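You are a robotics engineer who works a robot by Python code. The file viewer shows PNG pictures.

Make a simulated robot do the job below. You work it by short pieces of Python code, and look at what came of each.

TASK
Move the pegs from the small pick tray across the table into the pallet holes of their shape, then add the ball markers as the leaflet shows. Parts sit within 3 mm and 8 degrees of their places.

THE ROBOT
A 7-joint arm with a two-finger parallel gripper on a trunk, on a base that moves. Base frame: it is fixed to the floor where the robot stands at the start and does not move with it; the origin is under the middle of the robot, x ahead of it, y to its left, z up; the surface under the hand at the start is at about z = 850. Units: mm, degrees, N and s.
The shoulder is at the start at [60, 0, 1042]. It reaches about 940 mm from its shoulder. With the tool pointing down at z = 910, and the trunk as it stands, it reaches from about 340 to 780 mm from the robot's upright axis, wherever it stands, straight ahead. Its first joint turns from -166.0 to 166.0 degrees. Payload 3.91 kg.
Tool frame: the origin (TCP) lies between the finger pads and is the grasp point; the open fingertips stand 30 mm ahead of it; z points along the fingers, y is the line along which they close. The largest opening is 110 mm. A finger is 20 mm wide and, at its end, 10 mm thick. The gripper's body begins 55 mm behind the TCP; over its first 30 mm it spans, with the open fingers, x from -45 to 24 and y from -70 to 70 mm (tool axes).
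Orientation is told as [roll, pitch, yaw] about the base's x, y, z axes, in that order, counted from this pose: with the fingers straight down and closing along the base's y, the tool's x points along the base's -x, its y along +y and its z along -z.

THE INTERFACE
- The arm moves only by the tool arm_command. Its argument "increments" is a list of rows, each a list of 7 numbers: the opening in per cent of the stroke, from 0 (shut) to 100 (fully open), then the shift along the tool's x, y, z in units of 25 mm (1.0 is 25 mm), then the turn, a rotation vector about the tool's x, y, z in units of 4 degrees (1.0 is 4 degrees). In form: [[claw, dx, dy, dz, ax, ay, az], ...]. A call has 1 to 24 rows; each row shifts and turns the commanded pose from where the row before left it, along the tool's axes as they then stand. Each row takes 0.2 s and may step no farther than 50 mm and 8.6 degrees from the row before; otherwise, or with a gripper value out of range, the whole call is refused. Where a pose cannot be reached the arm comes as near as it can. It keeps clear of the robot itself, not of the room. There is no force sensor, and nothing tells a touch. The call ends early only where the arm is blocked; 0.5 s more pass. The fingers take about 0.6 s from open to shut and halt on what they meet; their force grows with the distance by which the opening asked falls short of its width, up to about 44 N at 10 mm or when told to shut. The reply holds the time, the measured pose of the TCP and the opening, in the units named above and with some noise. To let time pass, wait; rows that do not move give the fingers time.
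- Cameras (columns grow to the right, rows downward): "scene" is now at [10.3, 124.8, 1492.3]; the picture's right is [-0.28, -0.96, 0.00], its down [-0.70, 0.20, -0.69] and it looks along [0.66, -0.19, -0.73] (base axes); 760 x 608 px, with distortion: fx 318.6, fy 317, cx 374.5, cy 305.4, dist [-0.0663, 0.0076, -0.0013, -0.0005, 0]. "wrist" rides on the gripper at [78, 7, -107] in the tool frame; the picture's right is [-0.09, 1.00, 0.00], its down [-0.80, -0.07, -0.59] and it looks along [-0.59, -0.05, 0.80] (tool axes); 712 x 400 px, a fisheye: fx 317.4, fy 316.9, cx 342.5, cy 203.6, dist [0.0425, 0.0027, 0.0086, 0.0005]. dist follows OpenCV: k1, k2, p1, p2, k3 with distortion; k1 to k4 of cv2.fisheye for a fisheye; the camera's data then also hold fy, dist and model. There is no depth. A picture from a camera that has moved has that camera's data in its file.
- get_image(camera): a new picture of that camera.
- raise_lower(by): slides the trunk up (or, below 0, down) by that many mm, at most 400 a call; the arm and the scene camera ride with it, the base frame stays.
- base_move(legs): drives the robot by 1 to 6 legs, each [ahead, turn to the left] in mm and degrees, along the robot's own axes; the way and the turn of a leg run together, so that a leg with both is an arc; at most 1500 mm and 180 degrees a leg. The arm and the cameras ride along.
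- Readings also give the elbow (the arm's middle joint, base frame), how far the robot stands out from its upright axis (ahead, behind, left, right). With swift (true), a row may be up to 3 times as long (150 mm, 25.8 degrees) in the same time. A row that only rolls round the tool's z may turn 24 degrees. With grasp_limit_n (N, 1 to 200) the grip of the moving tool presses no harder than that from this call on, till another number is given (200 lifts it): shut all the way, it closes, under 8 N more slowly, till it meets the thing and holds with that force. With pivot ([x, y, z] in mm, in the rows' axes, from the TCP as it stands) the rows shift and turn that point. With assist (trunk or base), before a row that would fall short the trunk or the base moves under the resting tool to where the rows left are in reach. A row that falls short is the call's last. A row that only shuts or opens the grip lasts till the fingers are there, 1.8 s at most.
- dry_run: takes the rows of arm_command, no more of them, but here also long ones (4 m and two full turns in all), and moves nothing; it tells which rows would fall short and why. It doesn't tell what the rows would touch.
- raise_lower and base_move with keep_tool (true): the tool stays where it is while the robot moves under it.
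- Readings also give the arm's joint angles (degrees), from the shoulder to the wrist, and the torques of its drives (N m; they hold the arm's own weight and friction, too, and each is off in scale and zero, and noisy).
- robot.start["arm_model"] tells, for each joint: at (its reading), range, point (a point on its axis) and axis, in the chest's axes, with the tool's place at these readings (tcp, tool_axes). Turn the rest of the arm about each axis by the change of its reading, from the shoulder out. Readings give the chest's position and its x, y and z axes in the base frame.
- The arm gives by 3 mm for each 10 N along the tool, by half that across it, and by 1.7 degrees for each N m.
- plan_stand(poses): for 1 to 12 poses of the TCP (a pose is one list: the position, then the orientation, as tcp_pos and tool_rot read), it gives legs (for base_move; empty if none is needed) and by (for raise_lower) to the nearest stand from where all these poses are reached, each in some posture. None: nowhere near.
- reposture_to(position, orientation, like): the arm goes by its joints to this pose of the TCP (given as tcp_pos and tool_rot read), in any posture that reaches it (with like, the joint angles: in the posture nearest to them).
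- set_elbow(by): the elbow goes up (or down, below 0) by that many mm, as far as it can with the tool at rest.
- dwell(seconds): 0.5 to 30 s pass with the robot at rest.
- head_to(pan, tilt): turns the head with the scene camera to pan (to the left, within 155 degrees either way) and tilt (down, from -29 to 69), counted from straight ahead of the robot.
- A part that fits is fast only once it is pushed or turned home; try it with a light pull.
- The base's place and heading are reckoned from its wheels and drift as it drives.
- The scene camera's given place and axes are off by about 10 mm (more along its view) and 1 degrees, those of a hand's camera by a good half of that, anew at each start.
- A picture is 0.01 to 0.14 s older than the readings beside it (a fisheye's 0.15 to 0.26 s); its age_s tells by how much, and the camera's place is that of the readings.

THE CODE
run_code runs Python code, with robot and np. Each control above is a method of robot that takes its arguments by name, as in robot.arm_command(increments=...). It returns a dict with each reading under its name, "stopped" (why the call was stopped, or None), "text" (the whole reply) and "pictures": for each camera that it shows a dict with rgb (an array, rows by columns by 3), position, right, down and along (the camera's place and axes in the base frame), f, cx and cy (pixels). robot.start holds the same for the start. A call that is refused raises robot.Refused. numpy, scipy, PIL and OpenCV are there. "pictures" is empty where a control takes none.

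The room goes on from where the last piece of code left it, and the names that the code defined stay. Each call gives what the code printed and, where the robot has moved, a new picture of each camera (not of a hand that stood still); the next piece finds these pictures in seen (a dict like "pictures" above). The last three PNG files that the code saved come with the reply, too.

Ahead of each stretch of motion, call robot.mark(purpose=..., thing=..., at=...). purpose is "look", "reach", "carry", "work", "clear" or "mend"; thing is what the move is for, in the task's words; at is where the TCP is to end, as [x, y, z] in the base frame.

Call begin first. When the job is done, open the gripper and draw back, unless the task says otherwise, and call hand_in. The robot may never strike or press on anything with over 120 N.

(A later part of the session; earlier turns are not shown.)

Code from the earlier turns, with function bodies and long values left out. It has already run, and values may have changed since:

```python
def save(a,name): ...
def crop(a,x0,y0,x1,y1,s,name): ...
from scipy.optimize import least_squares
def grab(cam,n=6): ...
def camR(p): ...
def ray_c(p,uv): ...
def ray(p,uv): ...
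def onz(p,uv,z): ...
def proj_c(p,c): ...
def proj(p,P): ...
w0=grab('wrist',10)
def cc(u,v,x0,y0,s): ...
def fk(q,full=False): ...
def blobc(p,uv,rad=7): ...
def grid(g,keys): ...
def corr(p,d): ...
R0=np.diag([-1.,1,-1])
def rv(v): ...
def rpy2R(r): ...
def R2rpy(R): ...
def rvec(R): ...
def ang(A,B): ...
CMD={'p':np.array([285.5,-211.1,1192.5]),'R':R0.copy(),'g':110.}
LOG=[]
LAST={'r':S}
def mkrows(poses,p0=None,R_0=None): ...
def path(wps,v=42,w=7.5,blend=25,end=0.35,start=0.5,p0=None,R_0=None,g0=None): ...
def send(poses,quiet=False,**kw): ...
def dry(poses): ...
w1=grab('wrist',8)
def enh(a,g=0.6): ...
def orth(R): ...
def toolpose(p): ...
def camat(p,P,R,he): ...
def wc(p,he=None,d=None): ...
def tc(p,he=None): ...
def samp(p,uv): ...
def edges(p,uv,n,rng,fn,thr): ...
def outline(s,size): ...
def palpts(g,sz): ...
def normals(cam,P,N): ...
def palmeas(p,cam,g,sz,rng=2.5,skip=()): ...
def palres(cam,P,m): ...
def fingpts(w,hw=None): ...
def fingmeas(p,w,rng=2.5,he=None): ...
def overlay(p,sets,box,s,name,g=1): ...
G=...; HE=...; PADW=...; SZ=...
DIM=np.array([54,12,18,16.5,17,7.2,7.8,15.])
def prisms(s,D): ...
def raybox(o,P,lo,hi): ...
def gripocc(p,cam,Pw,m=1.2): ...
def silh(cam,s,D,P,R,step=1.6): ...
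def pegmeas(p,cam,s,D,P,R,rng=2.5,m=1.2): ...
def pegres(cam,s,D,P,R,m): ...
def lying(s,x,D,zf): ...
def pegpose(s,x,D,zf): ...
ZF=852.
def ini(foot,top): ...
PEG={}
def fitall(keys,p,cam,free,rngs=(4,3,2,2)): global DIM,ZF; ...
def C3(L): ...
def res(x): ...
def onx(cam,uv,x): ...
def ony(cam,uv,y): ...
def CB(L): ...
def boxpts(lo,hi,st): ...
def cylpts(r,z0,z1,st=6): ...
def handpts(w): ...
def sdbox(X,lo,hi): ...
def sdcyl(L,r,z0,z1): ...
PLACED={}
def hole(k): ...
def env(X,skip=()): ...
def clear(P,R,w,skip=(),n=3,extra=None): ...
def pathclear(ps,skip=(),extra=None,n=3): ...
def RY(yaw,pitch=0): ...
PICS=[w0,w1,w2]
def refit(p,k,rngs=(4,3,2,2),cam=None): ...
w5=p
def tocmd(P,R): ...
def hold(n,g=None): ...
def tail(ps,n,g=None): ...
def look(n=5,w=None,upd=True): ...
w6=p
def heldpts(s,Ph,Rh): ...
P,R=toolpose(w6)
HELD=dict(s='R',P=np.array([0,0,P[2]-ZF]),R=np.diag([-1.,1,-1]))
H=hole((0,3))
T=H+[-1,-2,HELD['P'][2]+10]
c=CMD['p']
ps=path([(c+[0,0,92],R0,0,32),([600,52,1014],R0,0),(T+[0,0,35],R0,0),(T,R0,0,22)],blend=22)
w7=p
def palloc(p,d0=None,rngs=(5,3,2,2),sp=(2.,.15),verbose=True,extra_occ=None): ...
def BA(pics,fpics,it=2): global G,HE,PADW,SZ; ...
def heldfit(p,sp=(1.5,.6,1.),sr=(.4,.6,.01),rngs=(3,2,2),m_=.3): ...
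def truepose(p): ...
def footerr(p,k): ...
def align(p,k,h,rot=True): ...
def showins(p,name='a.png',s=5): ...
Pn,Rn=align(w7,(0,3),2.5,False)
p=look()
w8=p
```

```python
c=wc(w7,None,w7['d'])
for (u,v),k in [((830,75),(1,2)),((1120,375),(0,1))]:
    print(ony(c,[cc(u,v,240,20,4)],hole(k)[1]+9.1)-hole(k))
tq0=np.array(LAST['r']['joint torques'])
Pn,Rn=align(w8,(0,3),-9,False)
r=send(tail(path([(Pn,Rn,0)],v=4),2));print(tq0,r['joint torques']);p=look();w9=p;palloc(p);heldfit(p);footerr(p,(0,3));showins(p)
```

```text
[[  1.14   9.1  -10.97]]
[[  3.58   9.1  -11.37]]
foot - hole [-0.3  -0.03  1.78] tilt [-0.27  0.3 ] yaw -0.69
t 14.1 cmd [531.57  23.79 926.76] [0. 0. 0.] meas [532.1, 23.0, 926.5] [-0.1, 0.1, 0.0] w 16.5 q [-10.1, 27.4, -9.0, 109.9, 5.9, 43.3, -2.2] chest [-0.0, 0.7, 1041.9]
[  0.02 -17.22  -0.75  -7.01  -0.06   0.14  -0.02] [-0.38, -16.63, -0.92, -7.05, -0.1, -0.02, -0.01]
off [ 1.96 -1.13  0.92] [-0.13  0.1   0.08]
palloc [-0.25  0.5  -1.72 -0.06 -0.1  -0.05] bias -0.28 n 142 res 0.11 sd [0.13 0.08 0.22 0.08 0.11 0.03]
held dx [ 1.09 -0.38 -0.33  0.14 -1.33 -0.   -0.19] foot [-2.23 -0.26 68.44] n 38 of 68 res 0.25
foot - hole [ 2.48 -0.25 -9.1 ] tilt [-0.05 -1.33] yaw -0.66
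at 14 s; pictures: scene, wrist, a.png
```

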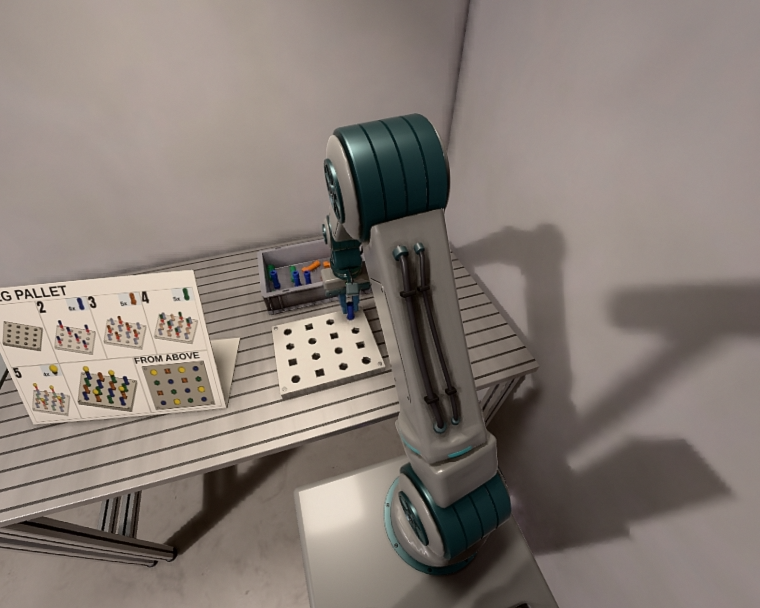

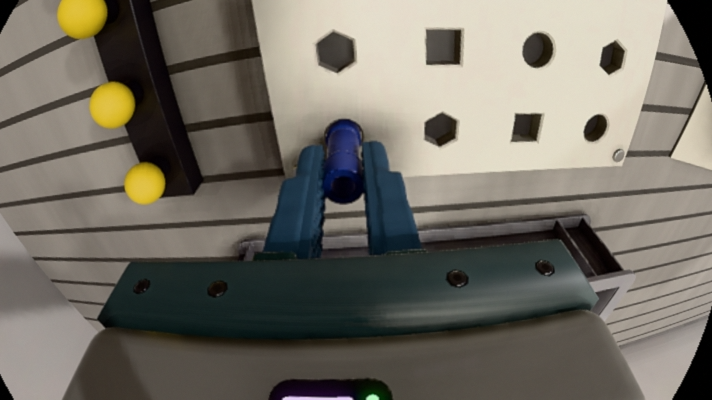

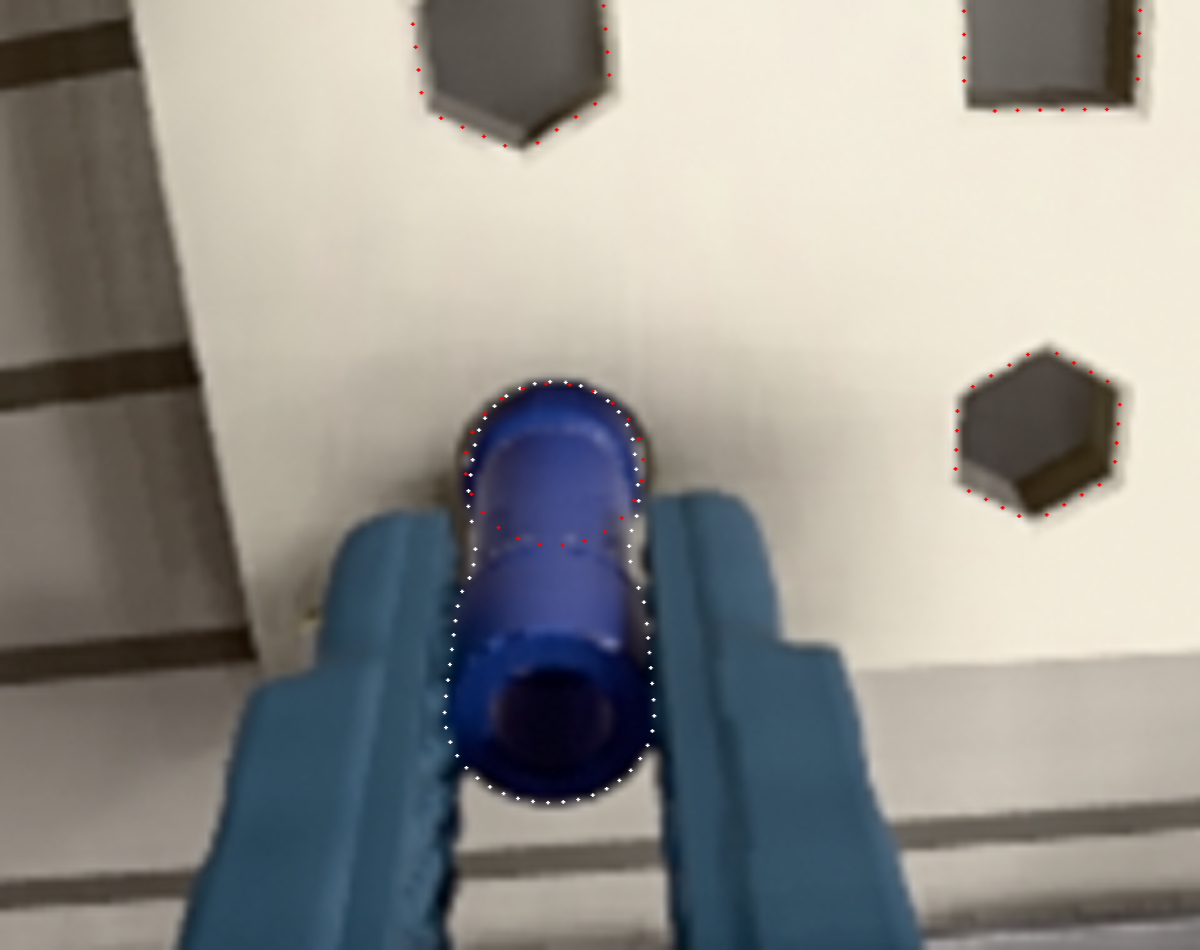

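```python
HELD['P'],HELD['R']=w8['held'][1:];HELD['x'][:]=[.74,-.39,-.11,.05,.32,0,.06]
robot.mark(purpose='work',thing='press the blue peg home',at=[532,23.5,923])
r=send(tail(path([(CMD['p']+[-.3,0,-5.5],CMD['R'],0)],v=3),2));print(r['joint torques']);p=look(upd=False);w10=p;palloc(p);footerr(p,(0,3));showins(p)
```

```text
t 15.2 cmd [531.27  23.79 921.26] [0. 0. 0.] meas [531.3, 25.1, 922.8] [-0.2, -0.1, 0.0] w 16.5 q [-10.2, 27.7, -9.0, 110.2, 5.9, 42.5, -2.2] chest [-0.1, 0.7, 1041.9]
[-0.09, -15.46, -0.37, -5.21, 0.04, 0.25, -0.04]
off [ 1.49 -1.28  2.07] [-0.14 -0.08 -0.02]
palloc [ 0.24  1.02 -1.21 -0.12 -0.13 -0.  ] bias -0.26 n 139 res 0.11 sd [0.12 0.08 0.22 0.08 0.11 0.03]
foot - hole [  0.67  -0.05 -12.73] tilt [-0.21  0.11] yaw -0.71
at 15 s; pictures: scene, wrist, a.png
```

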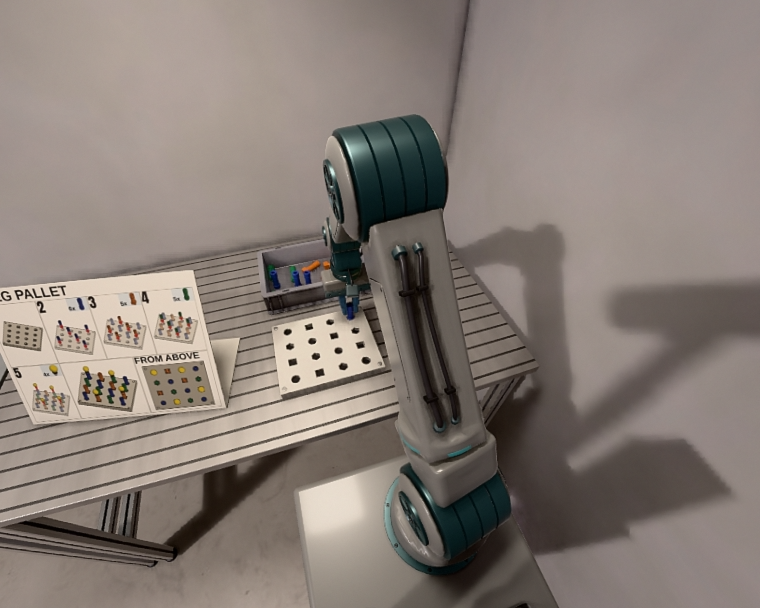

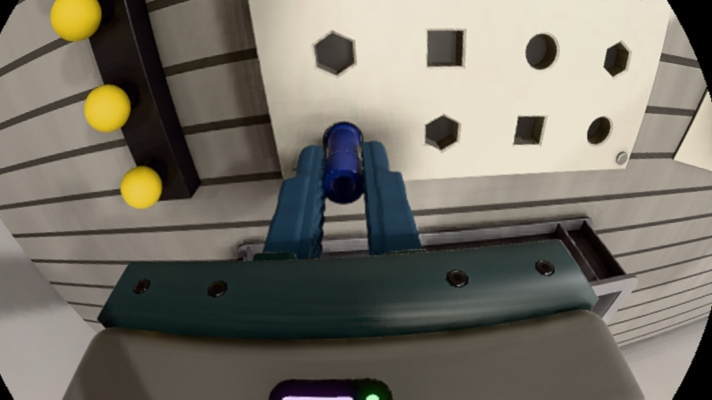

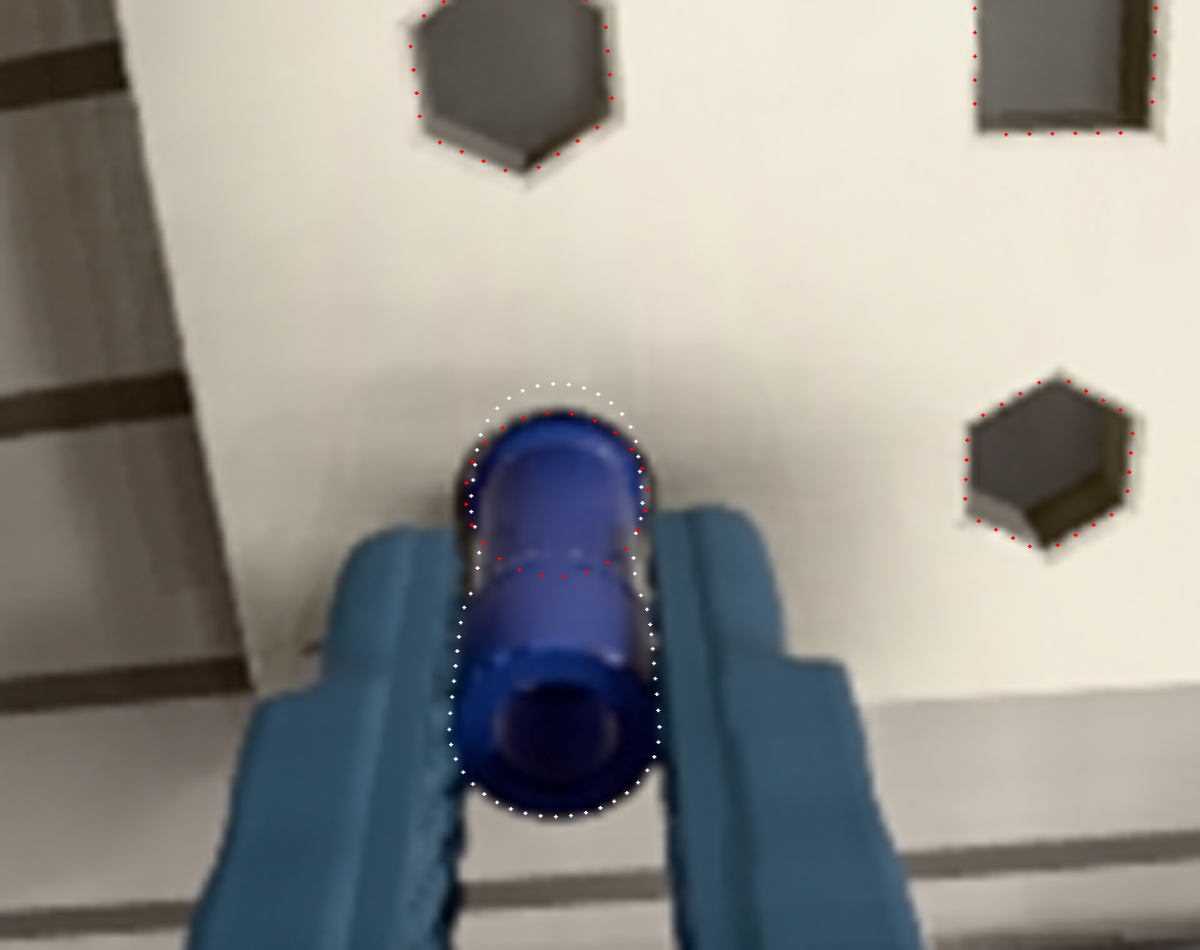

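```python
r=send(tail(path([(CMD['p']+[-.3,0,-4.5],CMD['R'],0)],v=3),2));print(r['joint torques']);p=look(upd=False);w11=p;palloc(p,sp=(3,.15));footerr(p,(0,3));showins(p)
robot.mark(purpose='work',thing='light pull on the blue peg',at=[532,23.5,925])
r=send(tail(path([(CMD['p']+[0,0,8.5],CMD['R'],0)],v=4),2));print(r['joint torques']);p=look(upd=False);w12=p;palloc(p,sp=(3,.15));footerr(p,(0,3));showins(p,'b.png')
```

```text
t 16.3 cmd [530.97  23.79 916.76] [0. 0. 0.] meas [531.1, 25.2, 922.7] [-0.1, -0.2, 0.0] w 16.5 q [-10.2, 27.8, -8.9, 110.2, 5.9, 42.3, -2.1] chest [-0.6, -0.3, 1042.4]
[-0.28, -10.75, 0.03, -2.77, 0.08, 0.23, -0.02]
off [ 2.15 -0.25  6.54] [-0.16 -0.28 -0.05]
palloc [-0.38  0.02 -1.38 -0.08 -0.06  0.01] bias -0.28 n 143 res 0.11 sd [0.11 0.08 0.21 0.08 0.1  0.03]
foot - hole [  0.56   0.   -12.92] tilt [-0.19 -0.01] yaw -0.72
t 17.6 cmd [530.97  23.79 925.26] [0. 0. 0.] meas [530.3, 24.8, 924.8] [-0.2, -0.1, 0.0] w 16.5 q [-10.3, 27.4, -9.0, 110.3, 5.7, 42.6, -2.0] chest [0.2, 0.8, 1040.5]
[-0.6, -17.28, -0.2, -5.86, 0.13, 0.66, -0.03]
off [ 2.17 -0.93  0.02] [-0.27 -0.18 -0.03]
palloc [-0.59  0.81 -1.65 -0.1   0.    0.02] bias -0.28 n 147 res 0.08 sd [0.11 0.08 0.2  0.07 0.09 0.03]
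foot - hole [  0.2   -0.03 -11.21] tilt [-0.32  0.14] yaw -0.69
at 18 s; pictures: scene, wrist, a.png, b.png
```

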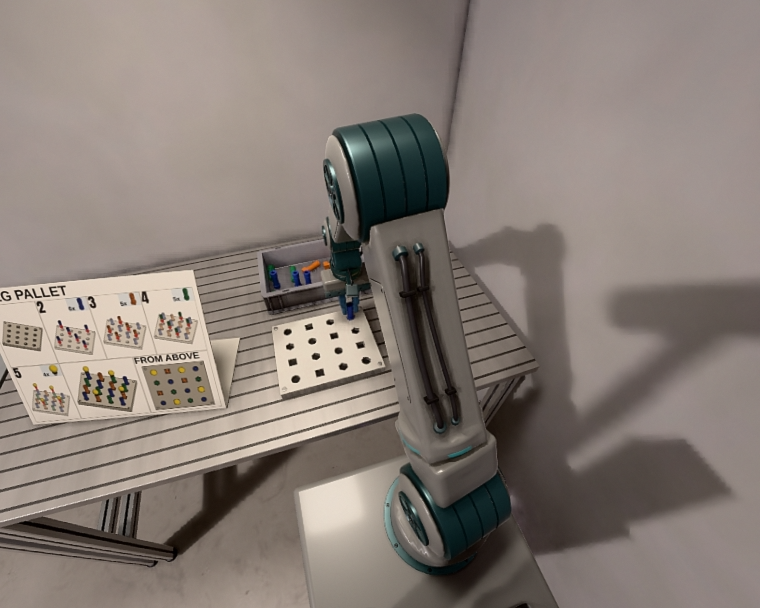

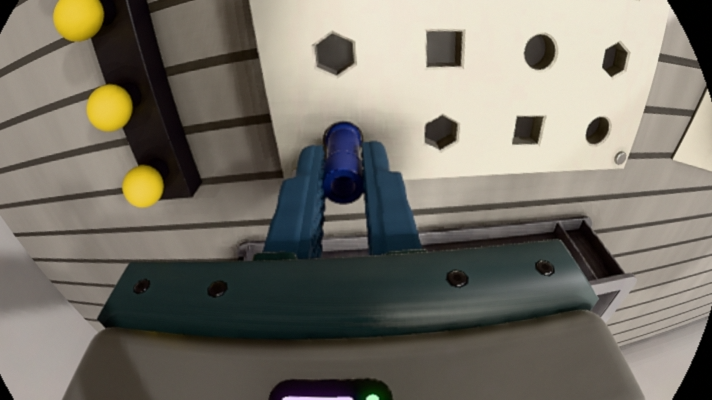

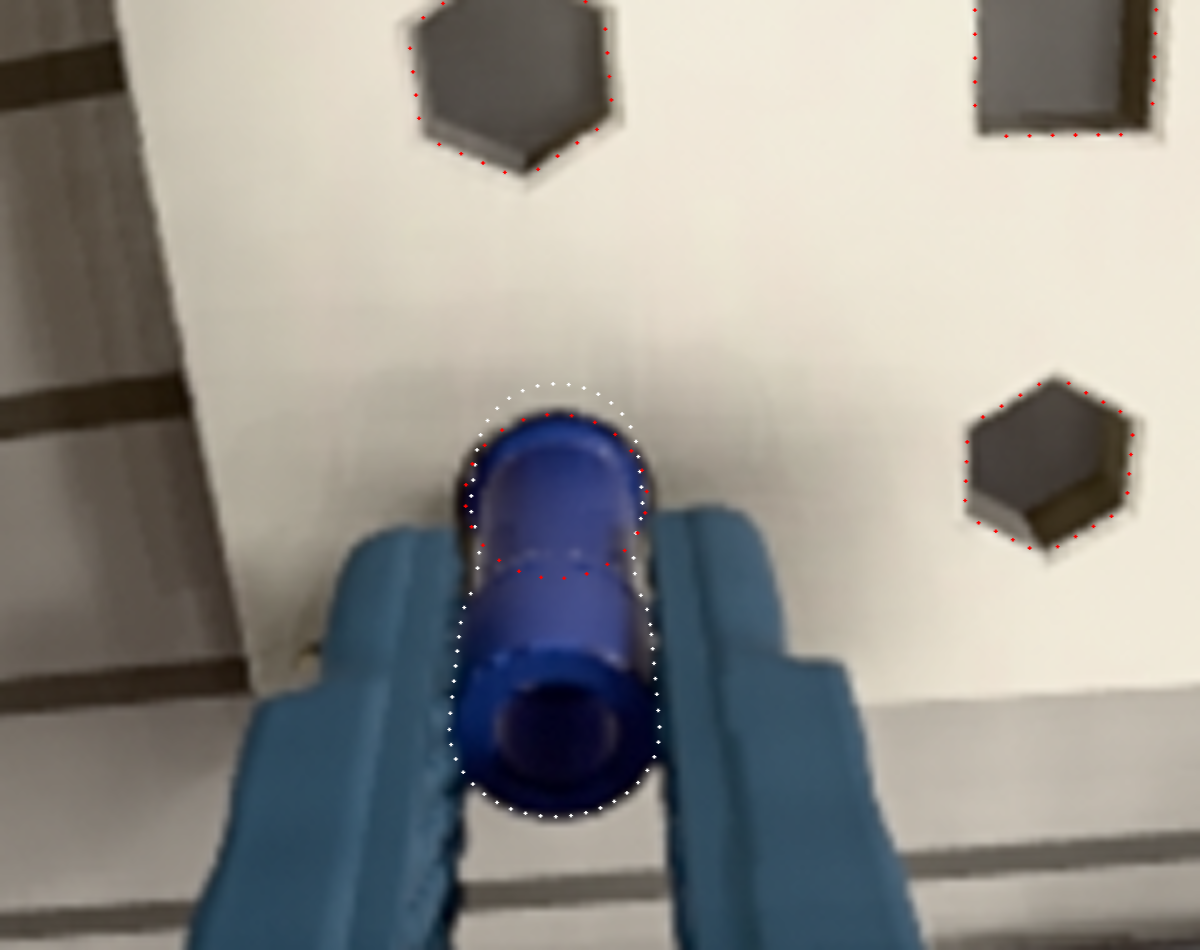

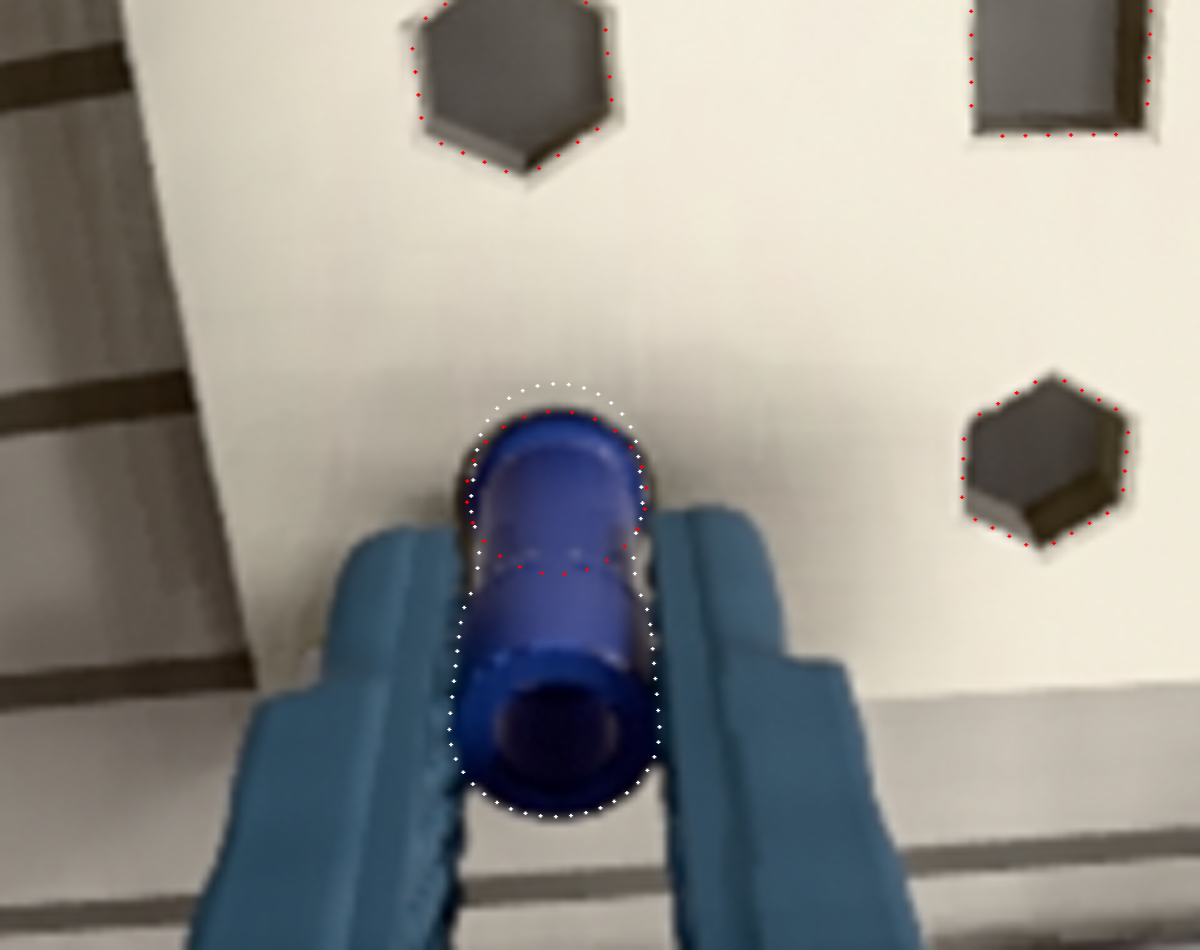

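```python
r=send(tail(path([(CMD['p']+[0,0,2.5],CMD['R'],0)],v=3),2));print(r['joint torques']);p=look(upd=False);w13=p;palloc(p,sp=(3,.15));footerr(p,(0,3));showins(p,'b.png')
for L in LOG[-7:]: print(L['cp'],L['r']['tcp_pos'],L['r']['joint torques'],L['r']['chest position'])
```

```text
t 18.3 cmd [530.97  23.79 927.76] [0. 0. 0.] meas [531.9, 24.4, 927.2] [-0.2, 0.1, 0.0] w 16.5 q [-10.2, 27.3, -9.0, 110.0, 5.7, 43.3, -2.0] chest [-0.0, 0.9, 1040.5]
[-0.27, -17.39, -0.54, -6.32, 0.03, 0.16, -0.03]
off [ 1.5  -0.49 -0.2 ] [-0.16 -0.03  0.07]
palloc [ 0.23  0.41 -0.87 -0.12 -0.08 -0.06] bias -0.26 n 147 res 0.1 sd [0.12 0.09 0.22 0.08 0.1  0.03]
foot - hole [ 0.25  0.1  -8.16] tilt [-0.23  0.22] yaw -0.67
[534.22  22.37 942.43] [534.0, 21.8, 941.5] [-0.51, -17.36, -0.59, -6.74, -0.02, -0.03, 0.0] [0.1, 0.7, 1041.9]
[531.26  23.76 937.55] [531.8, 24.6, 936.7] [0.02, -17.22, -0.75, -7.01, -0.06, 0.14, -0.02] [0.1, 0.7, 1041.9]
[531.57  23.79 926.76] [532.1, 23.0, 926.5] [-0.38, -16.63, -0.92, -7.05, -0.1, -0.02, -0.01] [-0.0, 0.7, 1041.9]
[531.27  23.79 921.26] [531.3, 25.1, 922.8] [-0.09, -15.46, -0.37, -5.21, 0.04, 0.25, -0.04] [-0.1, 0.7, 1041.9]
[530.97  23.79 916.76] [531.1, 25.2, 922.7] [-0.28, -10.75, 0.03, -2.77, 0.08, 0.23, -0.02] [-0.6, -0.3, 1042.4]
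[530.97  23.79 925.26] [530.3, 24.8, 924.8] [-0.6, -17.28, -0.2, -5.86, 0.13, 0.66, -0.03] [0.2, 0.8, 1040.5]
[530.97  23.79 927.76] [531.9, 24.4, 927.2] [-0.27, -17.39, -0.54, -6.32, 0.03, 0.16, -0.03] [-0.0, 0.9, 1040.5]
at 18 s; pictures: scene, wrist, b.png
```

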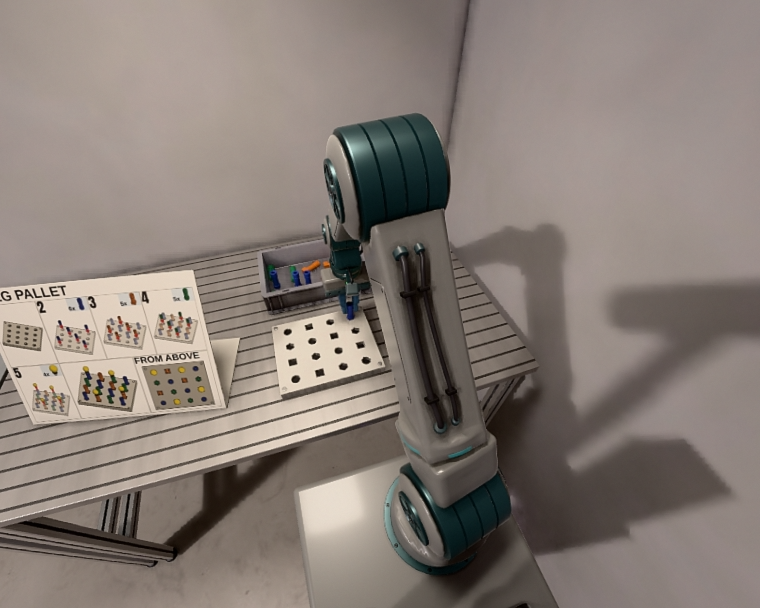

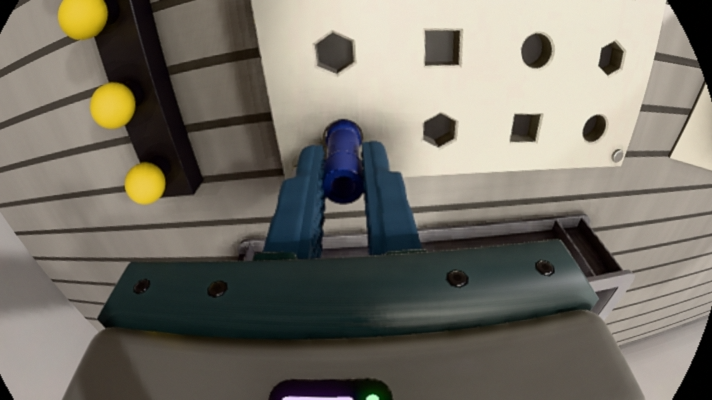

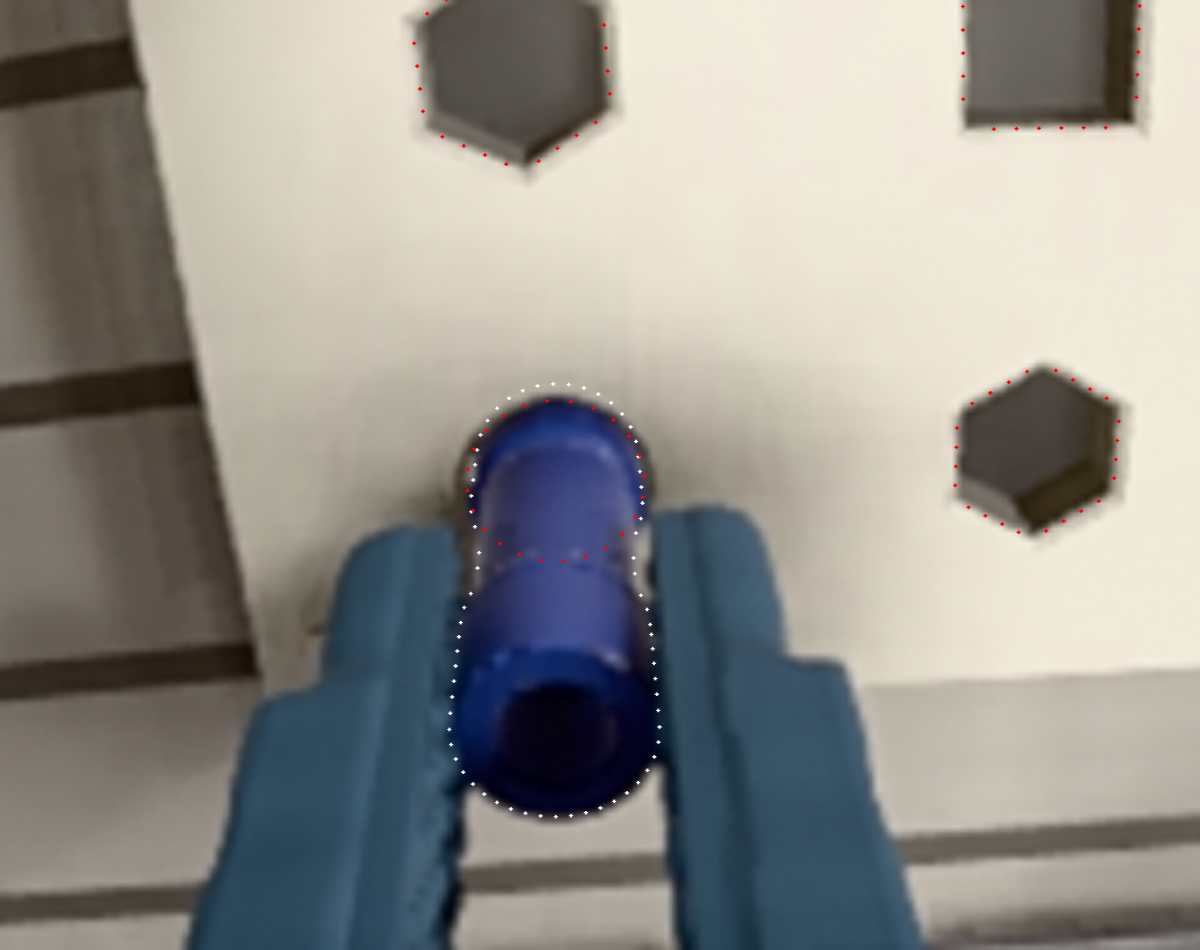

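```python
robot.mark(purpose='work',thing='press the blue peg home more firmly and try it',at=[532,23.5,923])
c=CMD['p'].copy();Rc=CMD['R']
ps=[(c+[0,0,dz],Rc,0) for dz in(5,9.5,9.5,5,0,-5,-9,-13,-16.5,-16.5,-16.5)]
r=send(ps,grasp_limit_n=200);print(r['joint torques']);p=look(upd=False);palloc(p,np.zeros(6),sp=(3,.15));footerr(p,(0,3));showins(p,'a.png')
ps=[(c+[0,0,dz],Rc,0) for dz in(-11,-6,-3,-1,-1,-1)]
r=send(ps);print(r['joint torques']);p=look(upd=False);palloc(p,sp=(3,.15));footerr(p,(0,3));showins(p,'b.png')
```

```text
t 20.6 cmd [530.97  23.79 911.26] [0. 0. 0.] meas [530.7, 23.4, 922.5] [0.1, -0.3, 0.0] w 16.7 q [-11.2, 27.9, -10.5, 110.4, 7.6, 42.0, -3.8] chest [-1.7, -0.3, 1041.2]
[0.65, -4.16, -0.22, 1.31, -0.17, 0.21, -0.07]
off [ 2.16 -1.53 12.69] [ 0.21 -0.49  0.06]
palloc [-0.91  0.72 -2.09 -0.11 -0.05 -0.06] bias -0.3 n 144 res 0.1 sd [0.11 0.07 0.2  0.08 0.09 0.03]
foot - hole [  0.29  -0.17 -12.98] tilt [ 0.15 -0.22] yaw -0.69
t 21.9 cmd [530.97  23.79 926.76] [0. 0. 0.] meas [531.5, 24.7, 926.5] [0.0, -0.1, 0.0] w 16.7 q [-11.4, 27.4, -10.7, 110.4, 7.2, 42.7, -3.4] chest [-0.2, 0.8, 1041.7]
[0.1, -17.09, -0.61, -5.57, 0.0, 0.68, -0.08]
off [ 0.98 -2.17 -0.67] [ 0.08 -0.29 -0.02]
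palloc [ 0.47  1.49 -1.36 -0.09 -0.   -0.  ] bias -0.29 n 145 res 0.1 sd [0.11 0.08 0.21 0.08 0.09 0.03]
foot - hole [  0.19  -0.18 -10.12] tilt [0.04 0.03] yaw -0.7
at 22 s; pictures: scene, wrist, a.png, b.png
```

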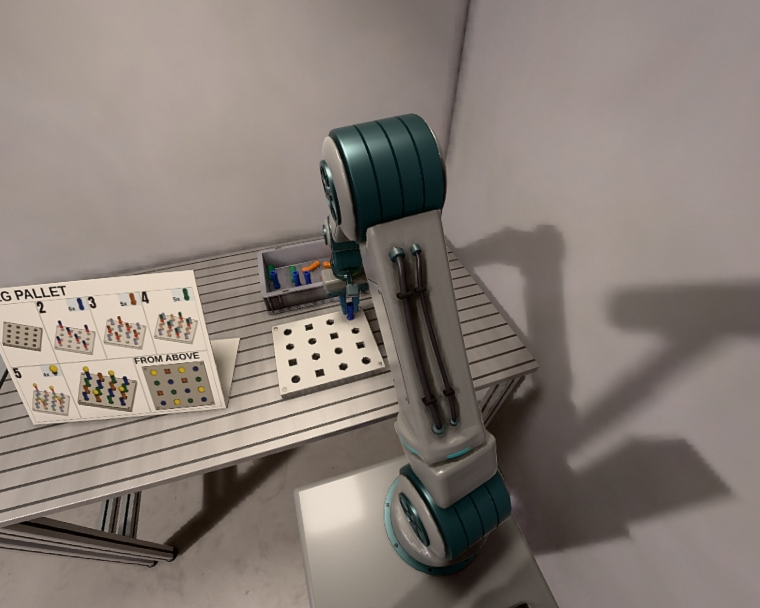

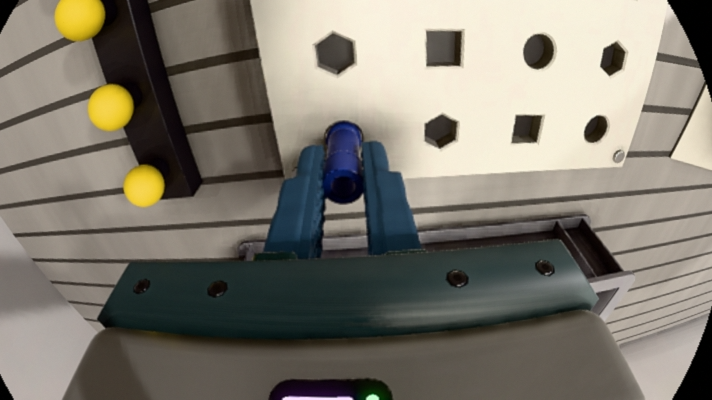

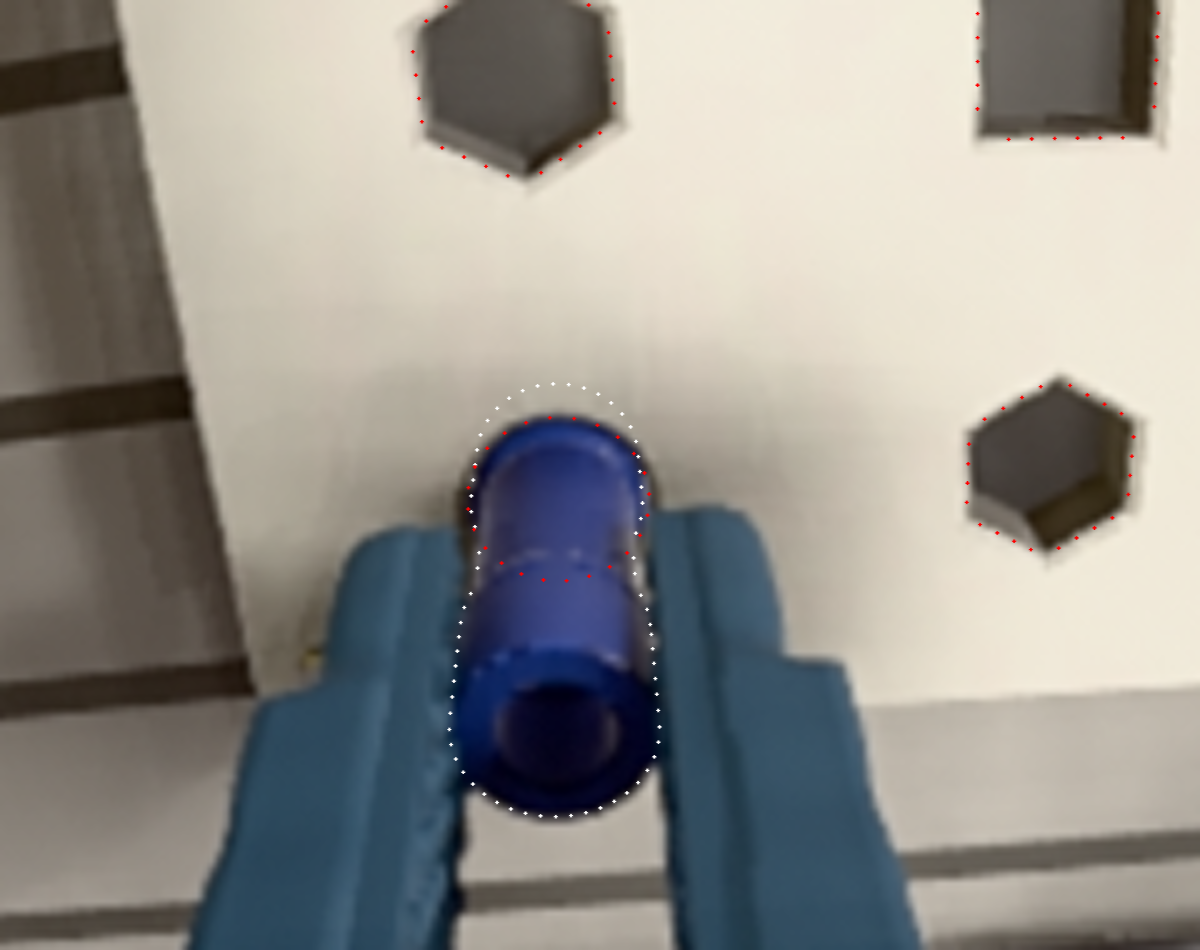

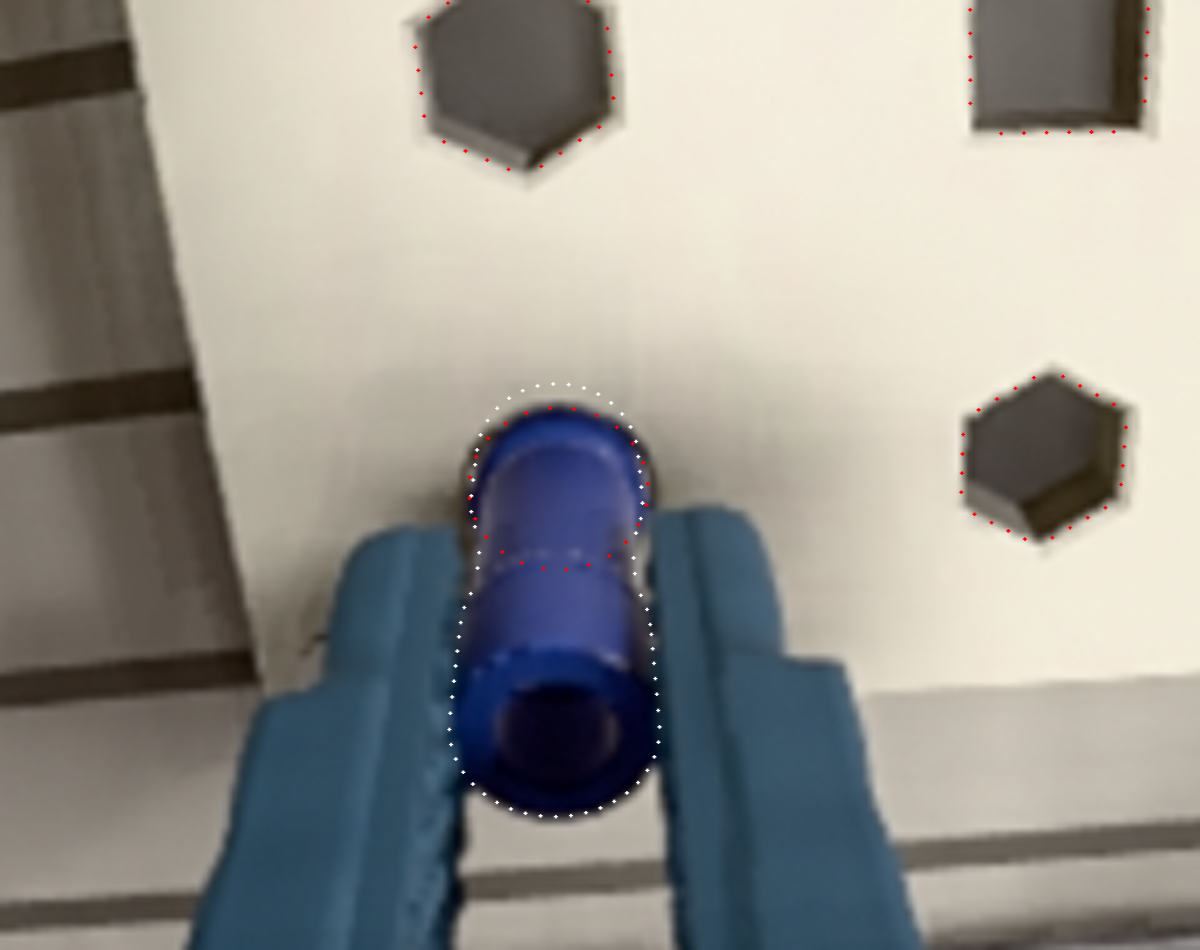

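```python
DEPTH=13.
OFF0=np.array([1.2,-.3,-.6])
def C(P): return np.array(P,float)-OFF0
def look(n=5,w=None):
    p=grab('wrist',n);p['w']=LAST['r']['gripper_width'] if w is None else w;p['cp']=CMD['p'].copy();p['cR']=CMD['R'].copy();p['log']=len(LOG)-1;p['skip']=list(PLACED);PICS.append(p)
    P,R=toolpose(p);print('off',P-CMD['p'],rvec(R@CMD['R'].T));return p
def release(k,s,w=28):
    robot.mark(purpose='clear',thing={'R':'blue round peg','S':'orange square peg','H':'green hex peg'}[s],at=(CMD['p']+[0,0,35]).tolist())
    send(hold(1,w),quiet=True);PLACED[k]=s
def pick_standing(k,R,via,gz=20.,gx=0.):
    global HELD
    top=np.r_[PEG[k][1],ZF+DIM[0]-9.7];T=top-R@[gx,0,gz]
    robot.mark(purpose='reach',thing='blue round peg',at=T.tolist())
    ps=path(via+[(C(T+[0,0,42]),R,29),(C(T),R,28,18)],blend=18);cl=pathclear(ps,n=5);print(len(ps),cl)
    assert cl[0][0]>2.5
    r=dry(ps[:24]);assert 'every row' in r['text']
    send(tail(tail(ps,1),1,0),grasp_limit_n=30);p=look()
    P=CMD['p']+OFF0;Ph=R.T@(np.r_[PEG[k][1],ZF]-P);Rh=R.T.copy()
    gp=Ph+Rh@[0,0,DIM[0]-9];Ph[1]-=gp[1]
    Rh=Rh@rv([0,0,np.degrees(np.arctan2(-R[1,0],-R[0,0]))])
    HELD=dict(s='R',P=Ph,R=Rh);del PEG[k];print(HELD['P']);return p
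robot.mark(purpose='carry',thing='blue round peg down into its hole',at=[532,23.5,922.5])
send([(CMD['p']+[.4,0,-2.6],CMD['R'],0),(CMD['p']+[.5,0,-4],CMD['R'],0),(CMD['p']+[.5,0,-4],CMD['R'],0)],quiet=True)
release((0,3),'R')
p=pick_standing('B2',RY(45),[(CMD['p']+[0,0,48],R0,29,24)])
```

```text
12 [(4.2, 'B2', 'tip', 10), (4.5, '(0, 3)', 'tip', 0), (7.5, 'B1', 'tip', 9), (15.4, 'wall', 'tip', 7), (23.3, 'G2', 'tip', 11)]
every row is in reach
t 27.2 cmd [693.92 137.99 922.98] [ 0.  0. 45.] meas [693.8, 137.6, 922.2] [0.0, -0.3, 45.0] w 17.3 q [-11.7, 50.9, 1.1, 65.9, -0.8, 62.9, -32.3] chest [-0.5, 0.8, 1041.7]
off [ 0.22 -1.07 -0.68] [ 0.2  -0.31  0.05]
[ 0.    0.   68.73]
at 27 s; pictures: scene, wrist
```

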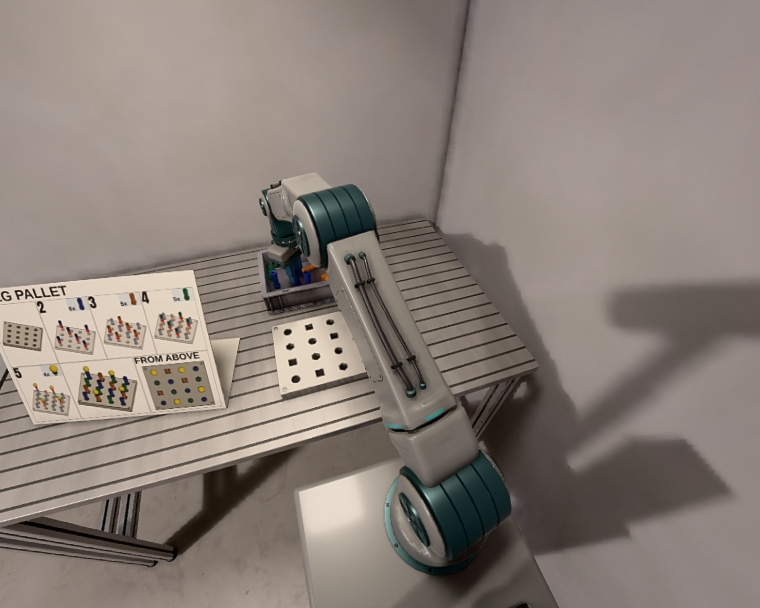

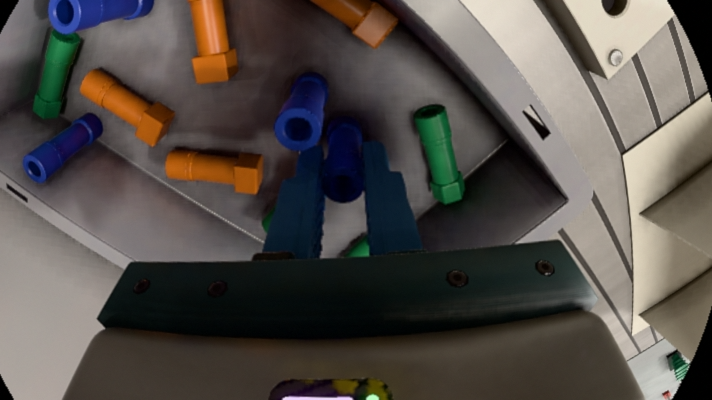

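```python
NAME={'R':'blue round peg','S':'orange square peg','H':'green hex peg'}
def carry_vertical(k,R,h=4.5,lift=None,via=None):
    c=CMD['p'];Rc=CMD['R'];T=C(hole(k)+[0,0,h]-R@HELD['P']);zt=ZF+DIM[0]+22+HELD['P'][2]
    robot.mark(purpose='carry',thing=NAME[HELD['s']]+' to its hole',at=(T-[0,0,h+13]).tolist())
    up=np.r_[c[:2],zt+6];dn=np.r_[T[:2],zt-4]
    ps=path([(up,Rc,0,32)]+(via or [])+[(dn,R,0),(T,R,0,26)],blend=22,end=.3)
    hp=cylpts(9.3,0,DIM[0],8)@HELD['R'].T+HELD['P'];cl=pathclear([(a,b,17) for a,b,c in ps[1:]],extra=hp,n=5);print(len(ps),cl);assert cl[0][0]>2
    r=dry(ps[:24]);assert 'every row' in r['text']
    send(tail(ps,2));p=look();palloc(p);heldfit(p);footerr(p,k);showins(p);return p
p=carry_vertical((0,0),RY(45))
```

```text
11 [(5.1, 'pallet', 'held', 9), (13.6, 'B1', 'held', 0), (14.5, 'wall', 'held', 4), (21.7, 'floor', 'held', 9), (31.9, 'G2', 'held', 0)]
every row is in reach
t 29.9 cmd [529.89 186.34 940.45] [ 0.  0. 45.] meas [530.5, 186.2, 941.5] [-0.1, 0.1, 45.0] w 17.3 q [-19.5, 29.7, 2.8, 102.4, -1.9, 48.1, -21.8] chest [-0.5, 0.9, 1041.7]
off [ 0.74 -0.89  0.99] [-0.08  0.08 -0.09]
palloc [ 0.6   0.03  0.01  0.07  0.02 -0.02] bias -0.14 n 92 res 0.16 sd [0.19 0.21 0.22 0.15 0.13 0.05]
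held dx [ 0.51 -0.3  -0.43  0.74  0.42  0.    0.16] foot [-0.14  0.34 69.16] n 45 of 71 res 0.29
foot - hole [-0.11 -0.23  5.68] tilt [0.22 0.92] yaw 44.21
at 30 s; pictures: scene, wrist, a.png
```

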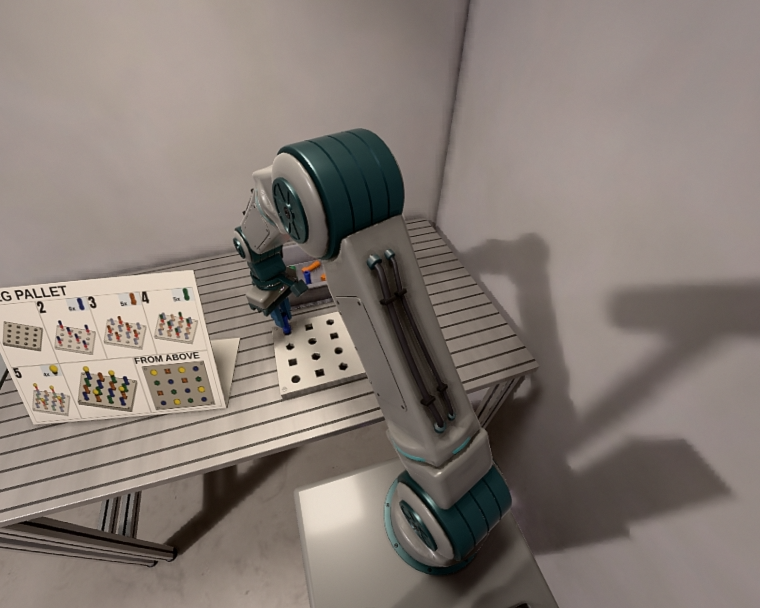

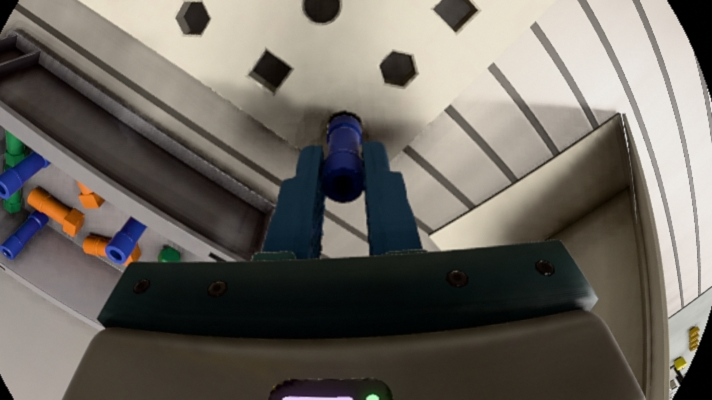

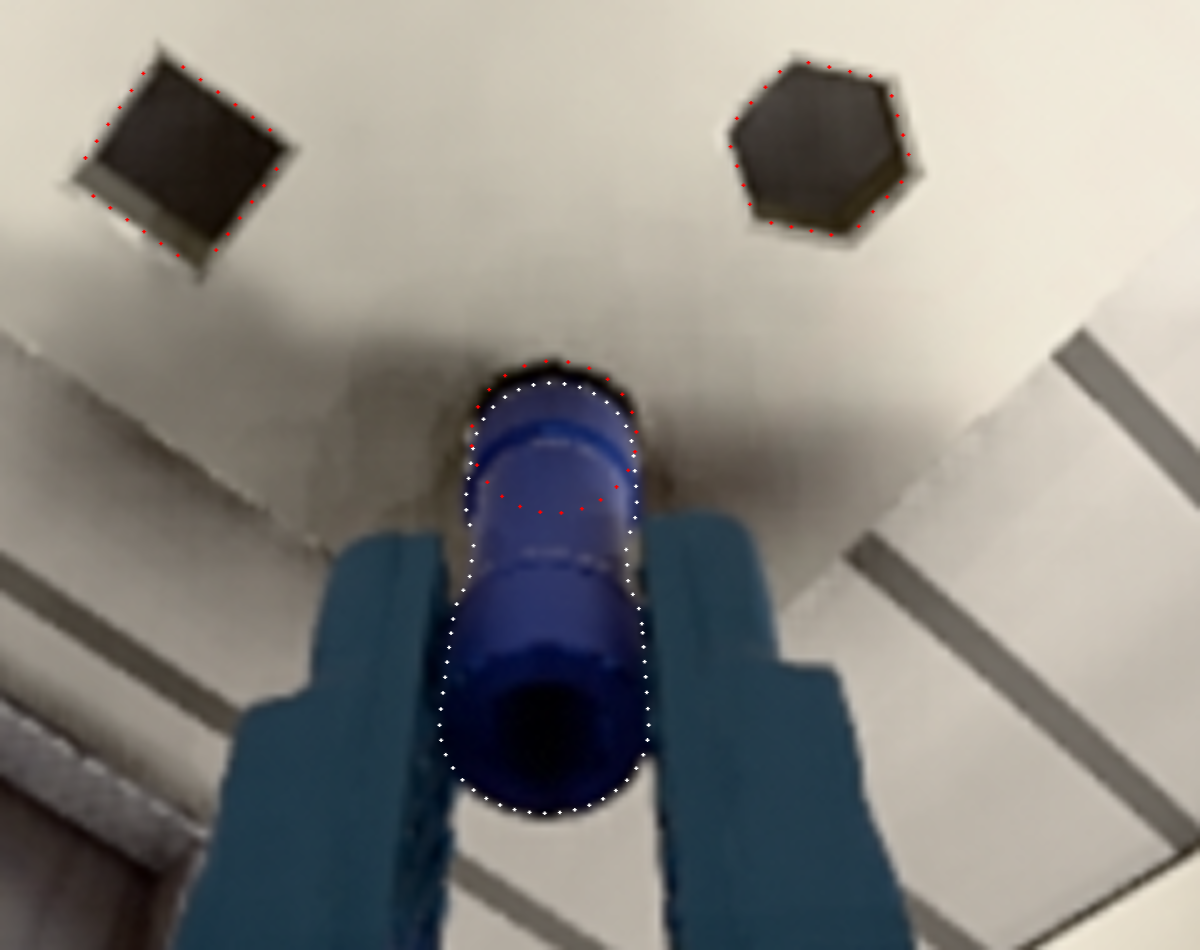

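```python
def insert(p,k,depth=13.6,rot=False):
    P1,R1=align(p,k,2.5,rot);P2=P1-[0,0,2.5+depth]
    ps=[(P1,R1,0),(P1-[0,0,3.5],R1,0),(P1-[0,0,8.5],R1,0),(P1-[0,0,13.5],R1,0),(P2,R1,0)] if depth>12 else [(P1,R1,0),(P1-[0,0,3.5],R1,0),((P1-[0,0,3.5]+P2)/2,R1,0),(P2,R1,0)]
    r=send(tail(ps,1));q=look();palloc(q,p['d'],sp=(2,.15));e,_=footerr(q,k);showins(q);print(r['joint torques']);return q,e
q,e=insert(p,(0,0));assert e[2]<-11.5
release((0,0),'R')
p=pick_standing('B4',RY(90),[(CMD['p']+[0,0,48],CMD['R'],29,24)])
```

```text
foot - hole [-0.11 -0.23  5.68] tilt [0.22 0.92] yaw 44.21
t 31.3 cmd [530.   186.57 921.17] [ 0.  0. 45.] meas [529.9, 186.4, 923.6] [-0.1, 0.1, 45.0] w 17.3 q [-19.6, 31.5, 2.7, 103.0, -2.1, 45.8, -21.6] chest [-0.1, -0.4, 1042.2]
off [ 1.09 -1.25  1.78] [-0.2   0.07 -0.02]
palloc [ 0.98  1.07 -0.45  0.03  0.03 -0.03] bias -0.26 n 86 res 0.11 sd [0.14 0.13 0.17 0.11 0.13 0.04]
foot - hole [  0.72   0.49 -13.27] tilt [0.06 0.93] yaw 44.27
[-0.26, -15.82, 0.03, -6.13, -0.07, 0.0, 0.03]
12 [(4.0, 'B4', 'tip', 11), (4.2, '(0, 0)', 'tip', 0), (10.5, 'wall', 'tip', 8), (22.3, 'G1', 'tip', 11), (22.6, 'G5', 'tip', 11)]
every row is in reach
t 35.8 cmd [713.92 197.99 922.98] [ 0.  0. 90.] meas [713.7, 197.7, 920.7] [0.0, 0.0, 89.8] w 16.7 q [-12.3, 57.9, 10.5, 52.7, -9.3, 70.0, -68.8] chest [0.2, -0.3, 1041.8]
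off [-0.7  -1.17 -1.77] [ 0.24  0.09 -0.21]
[ 0.    0.   68.73]
at 36 s; pictures: scene, wrist, a.png
```

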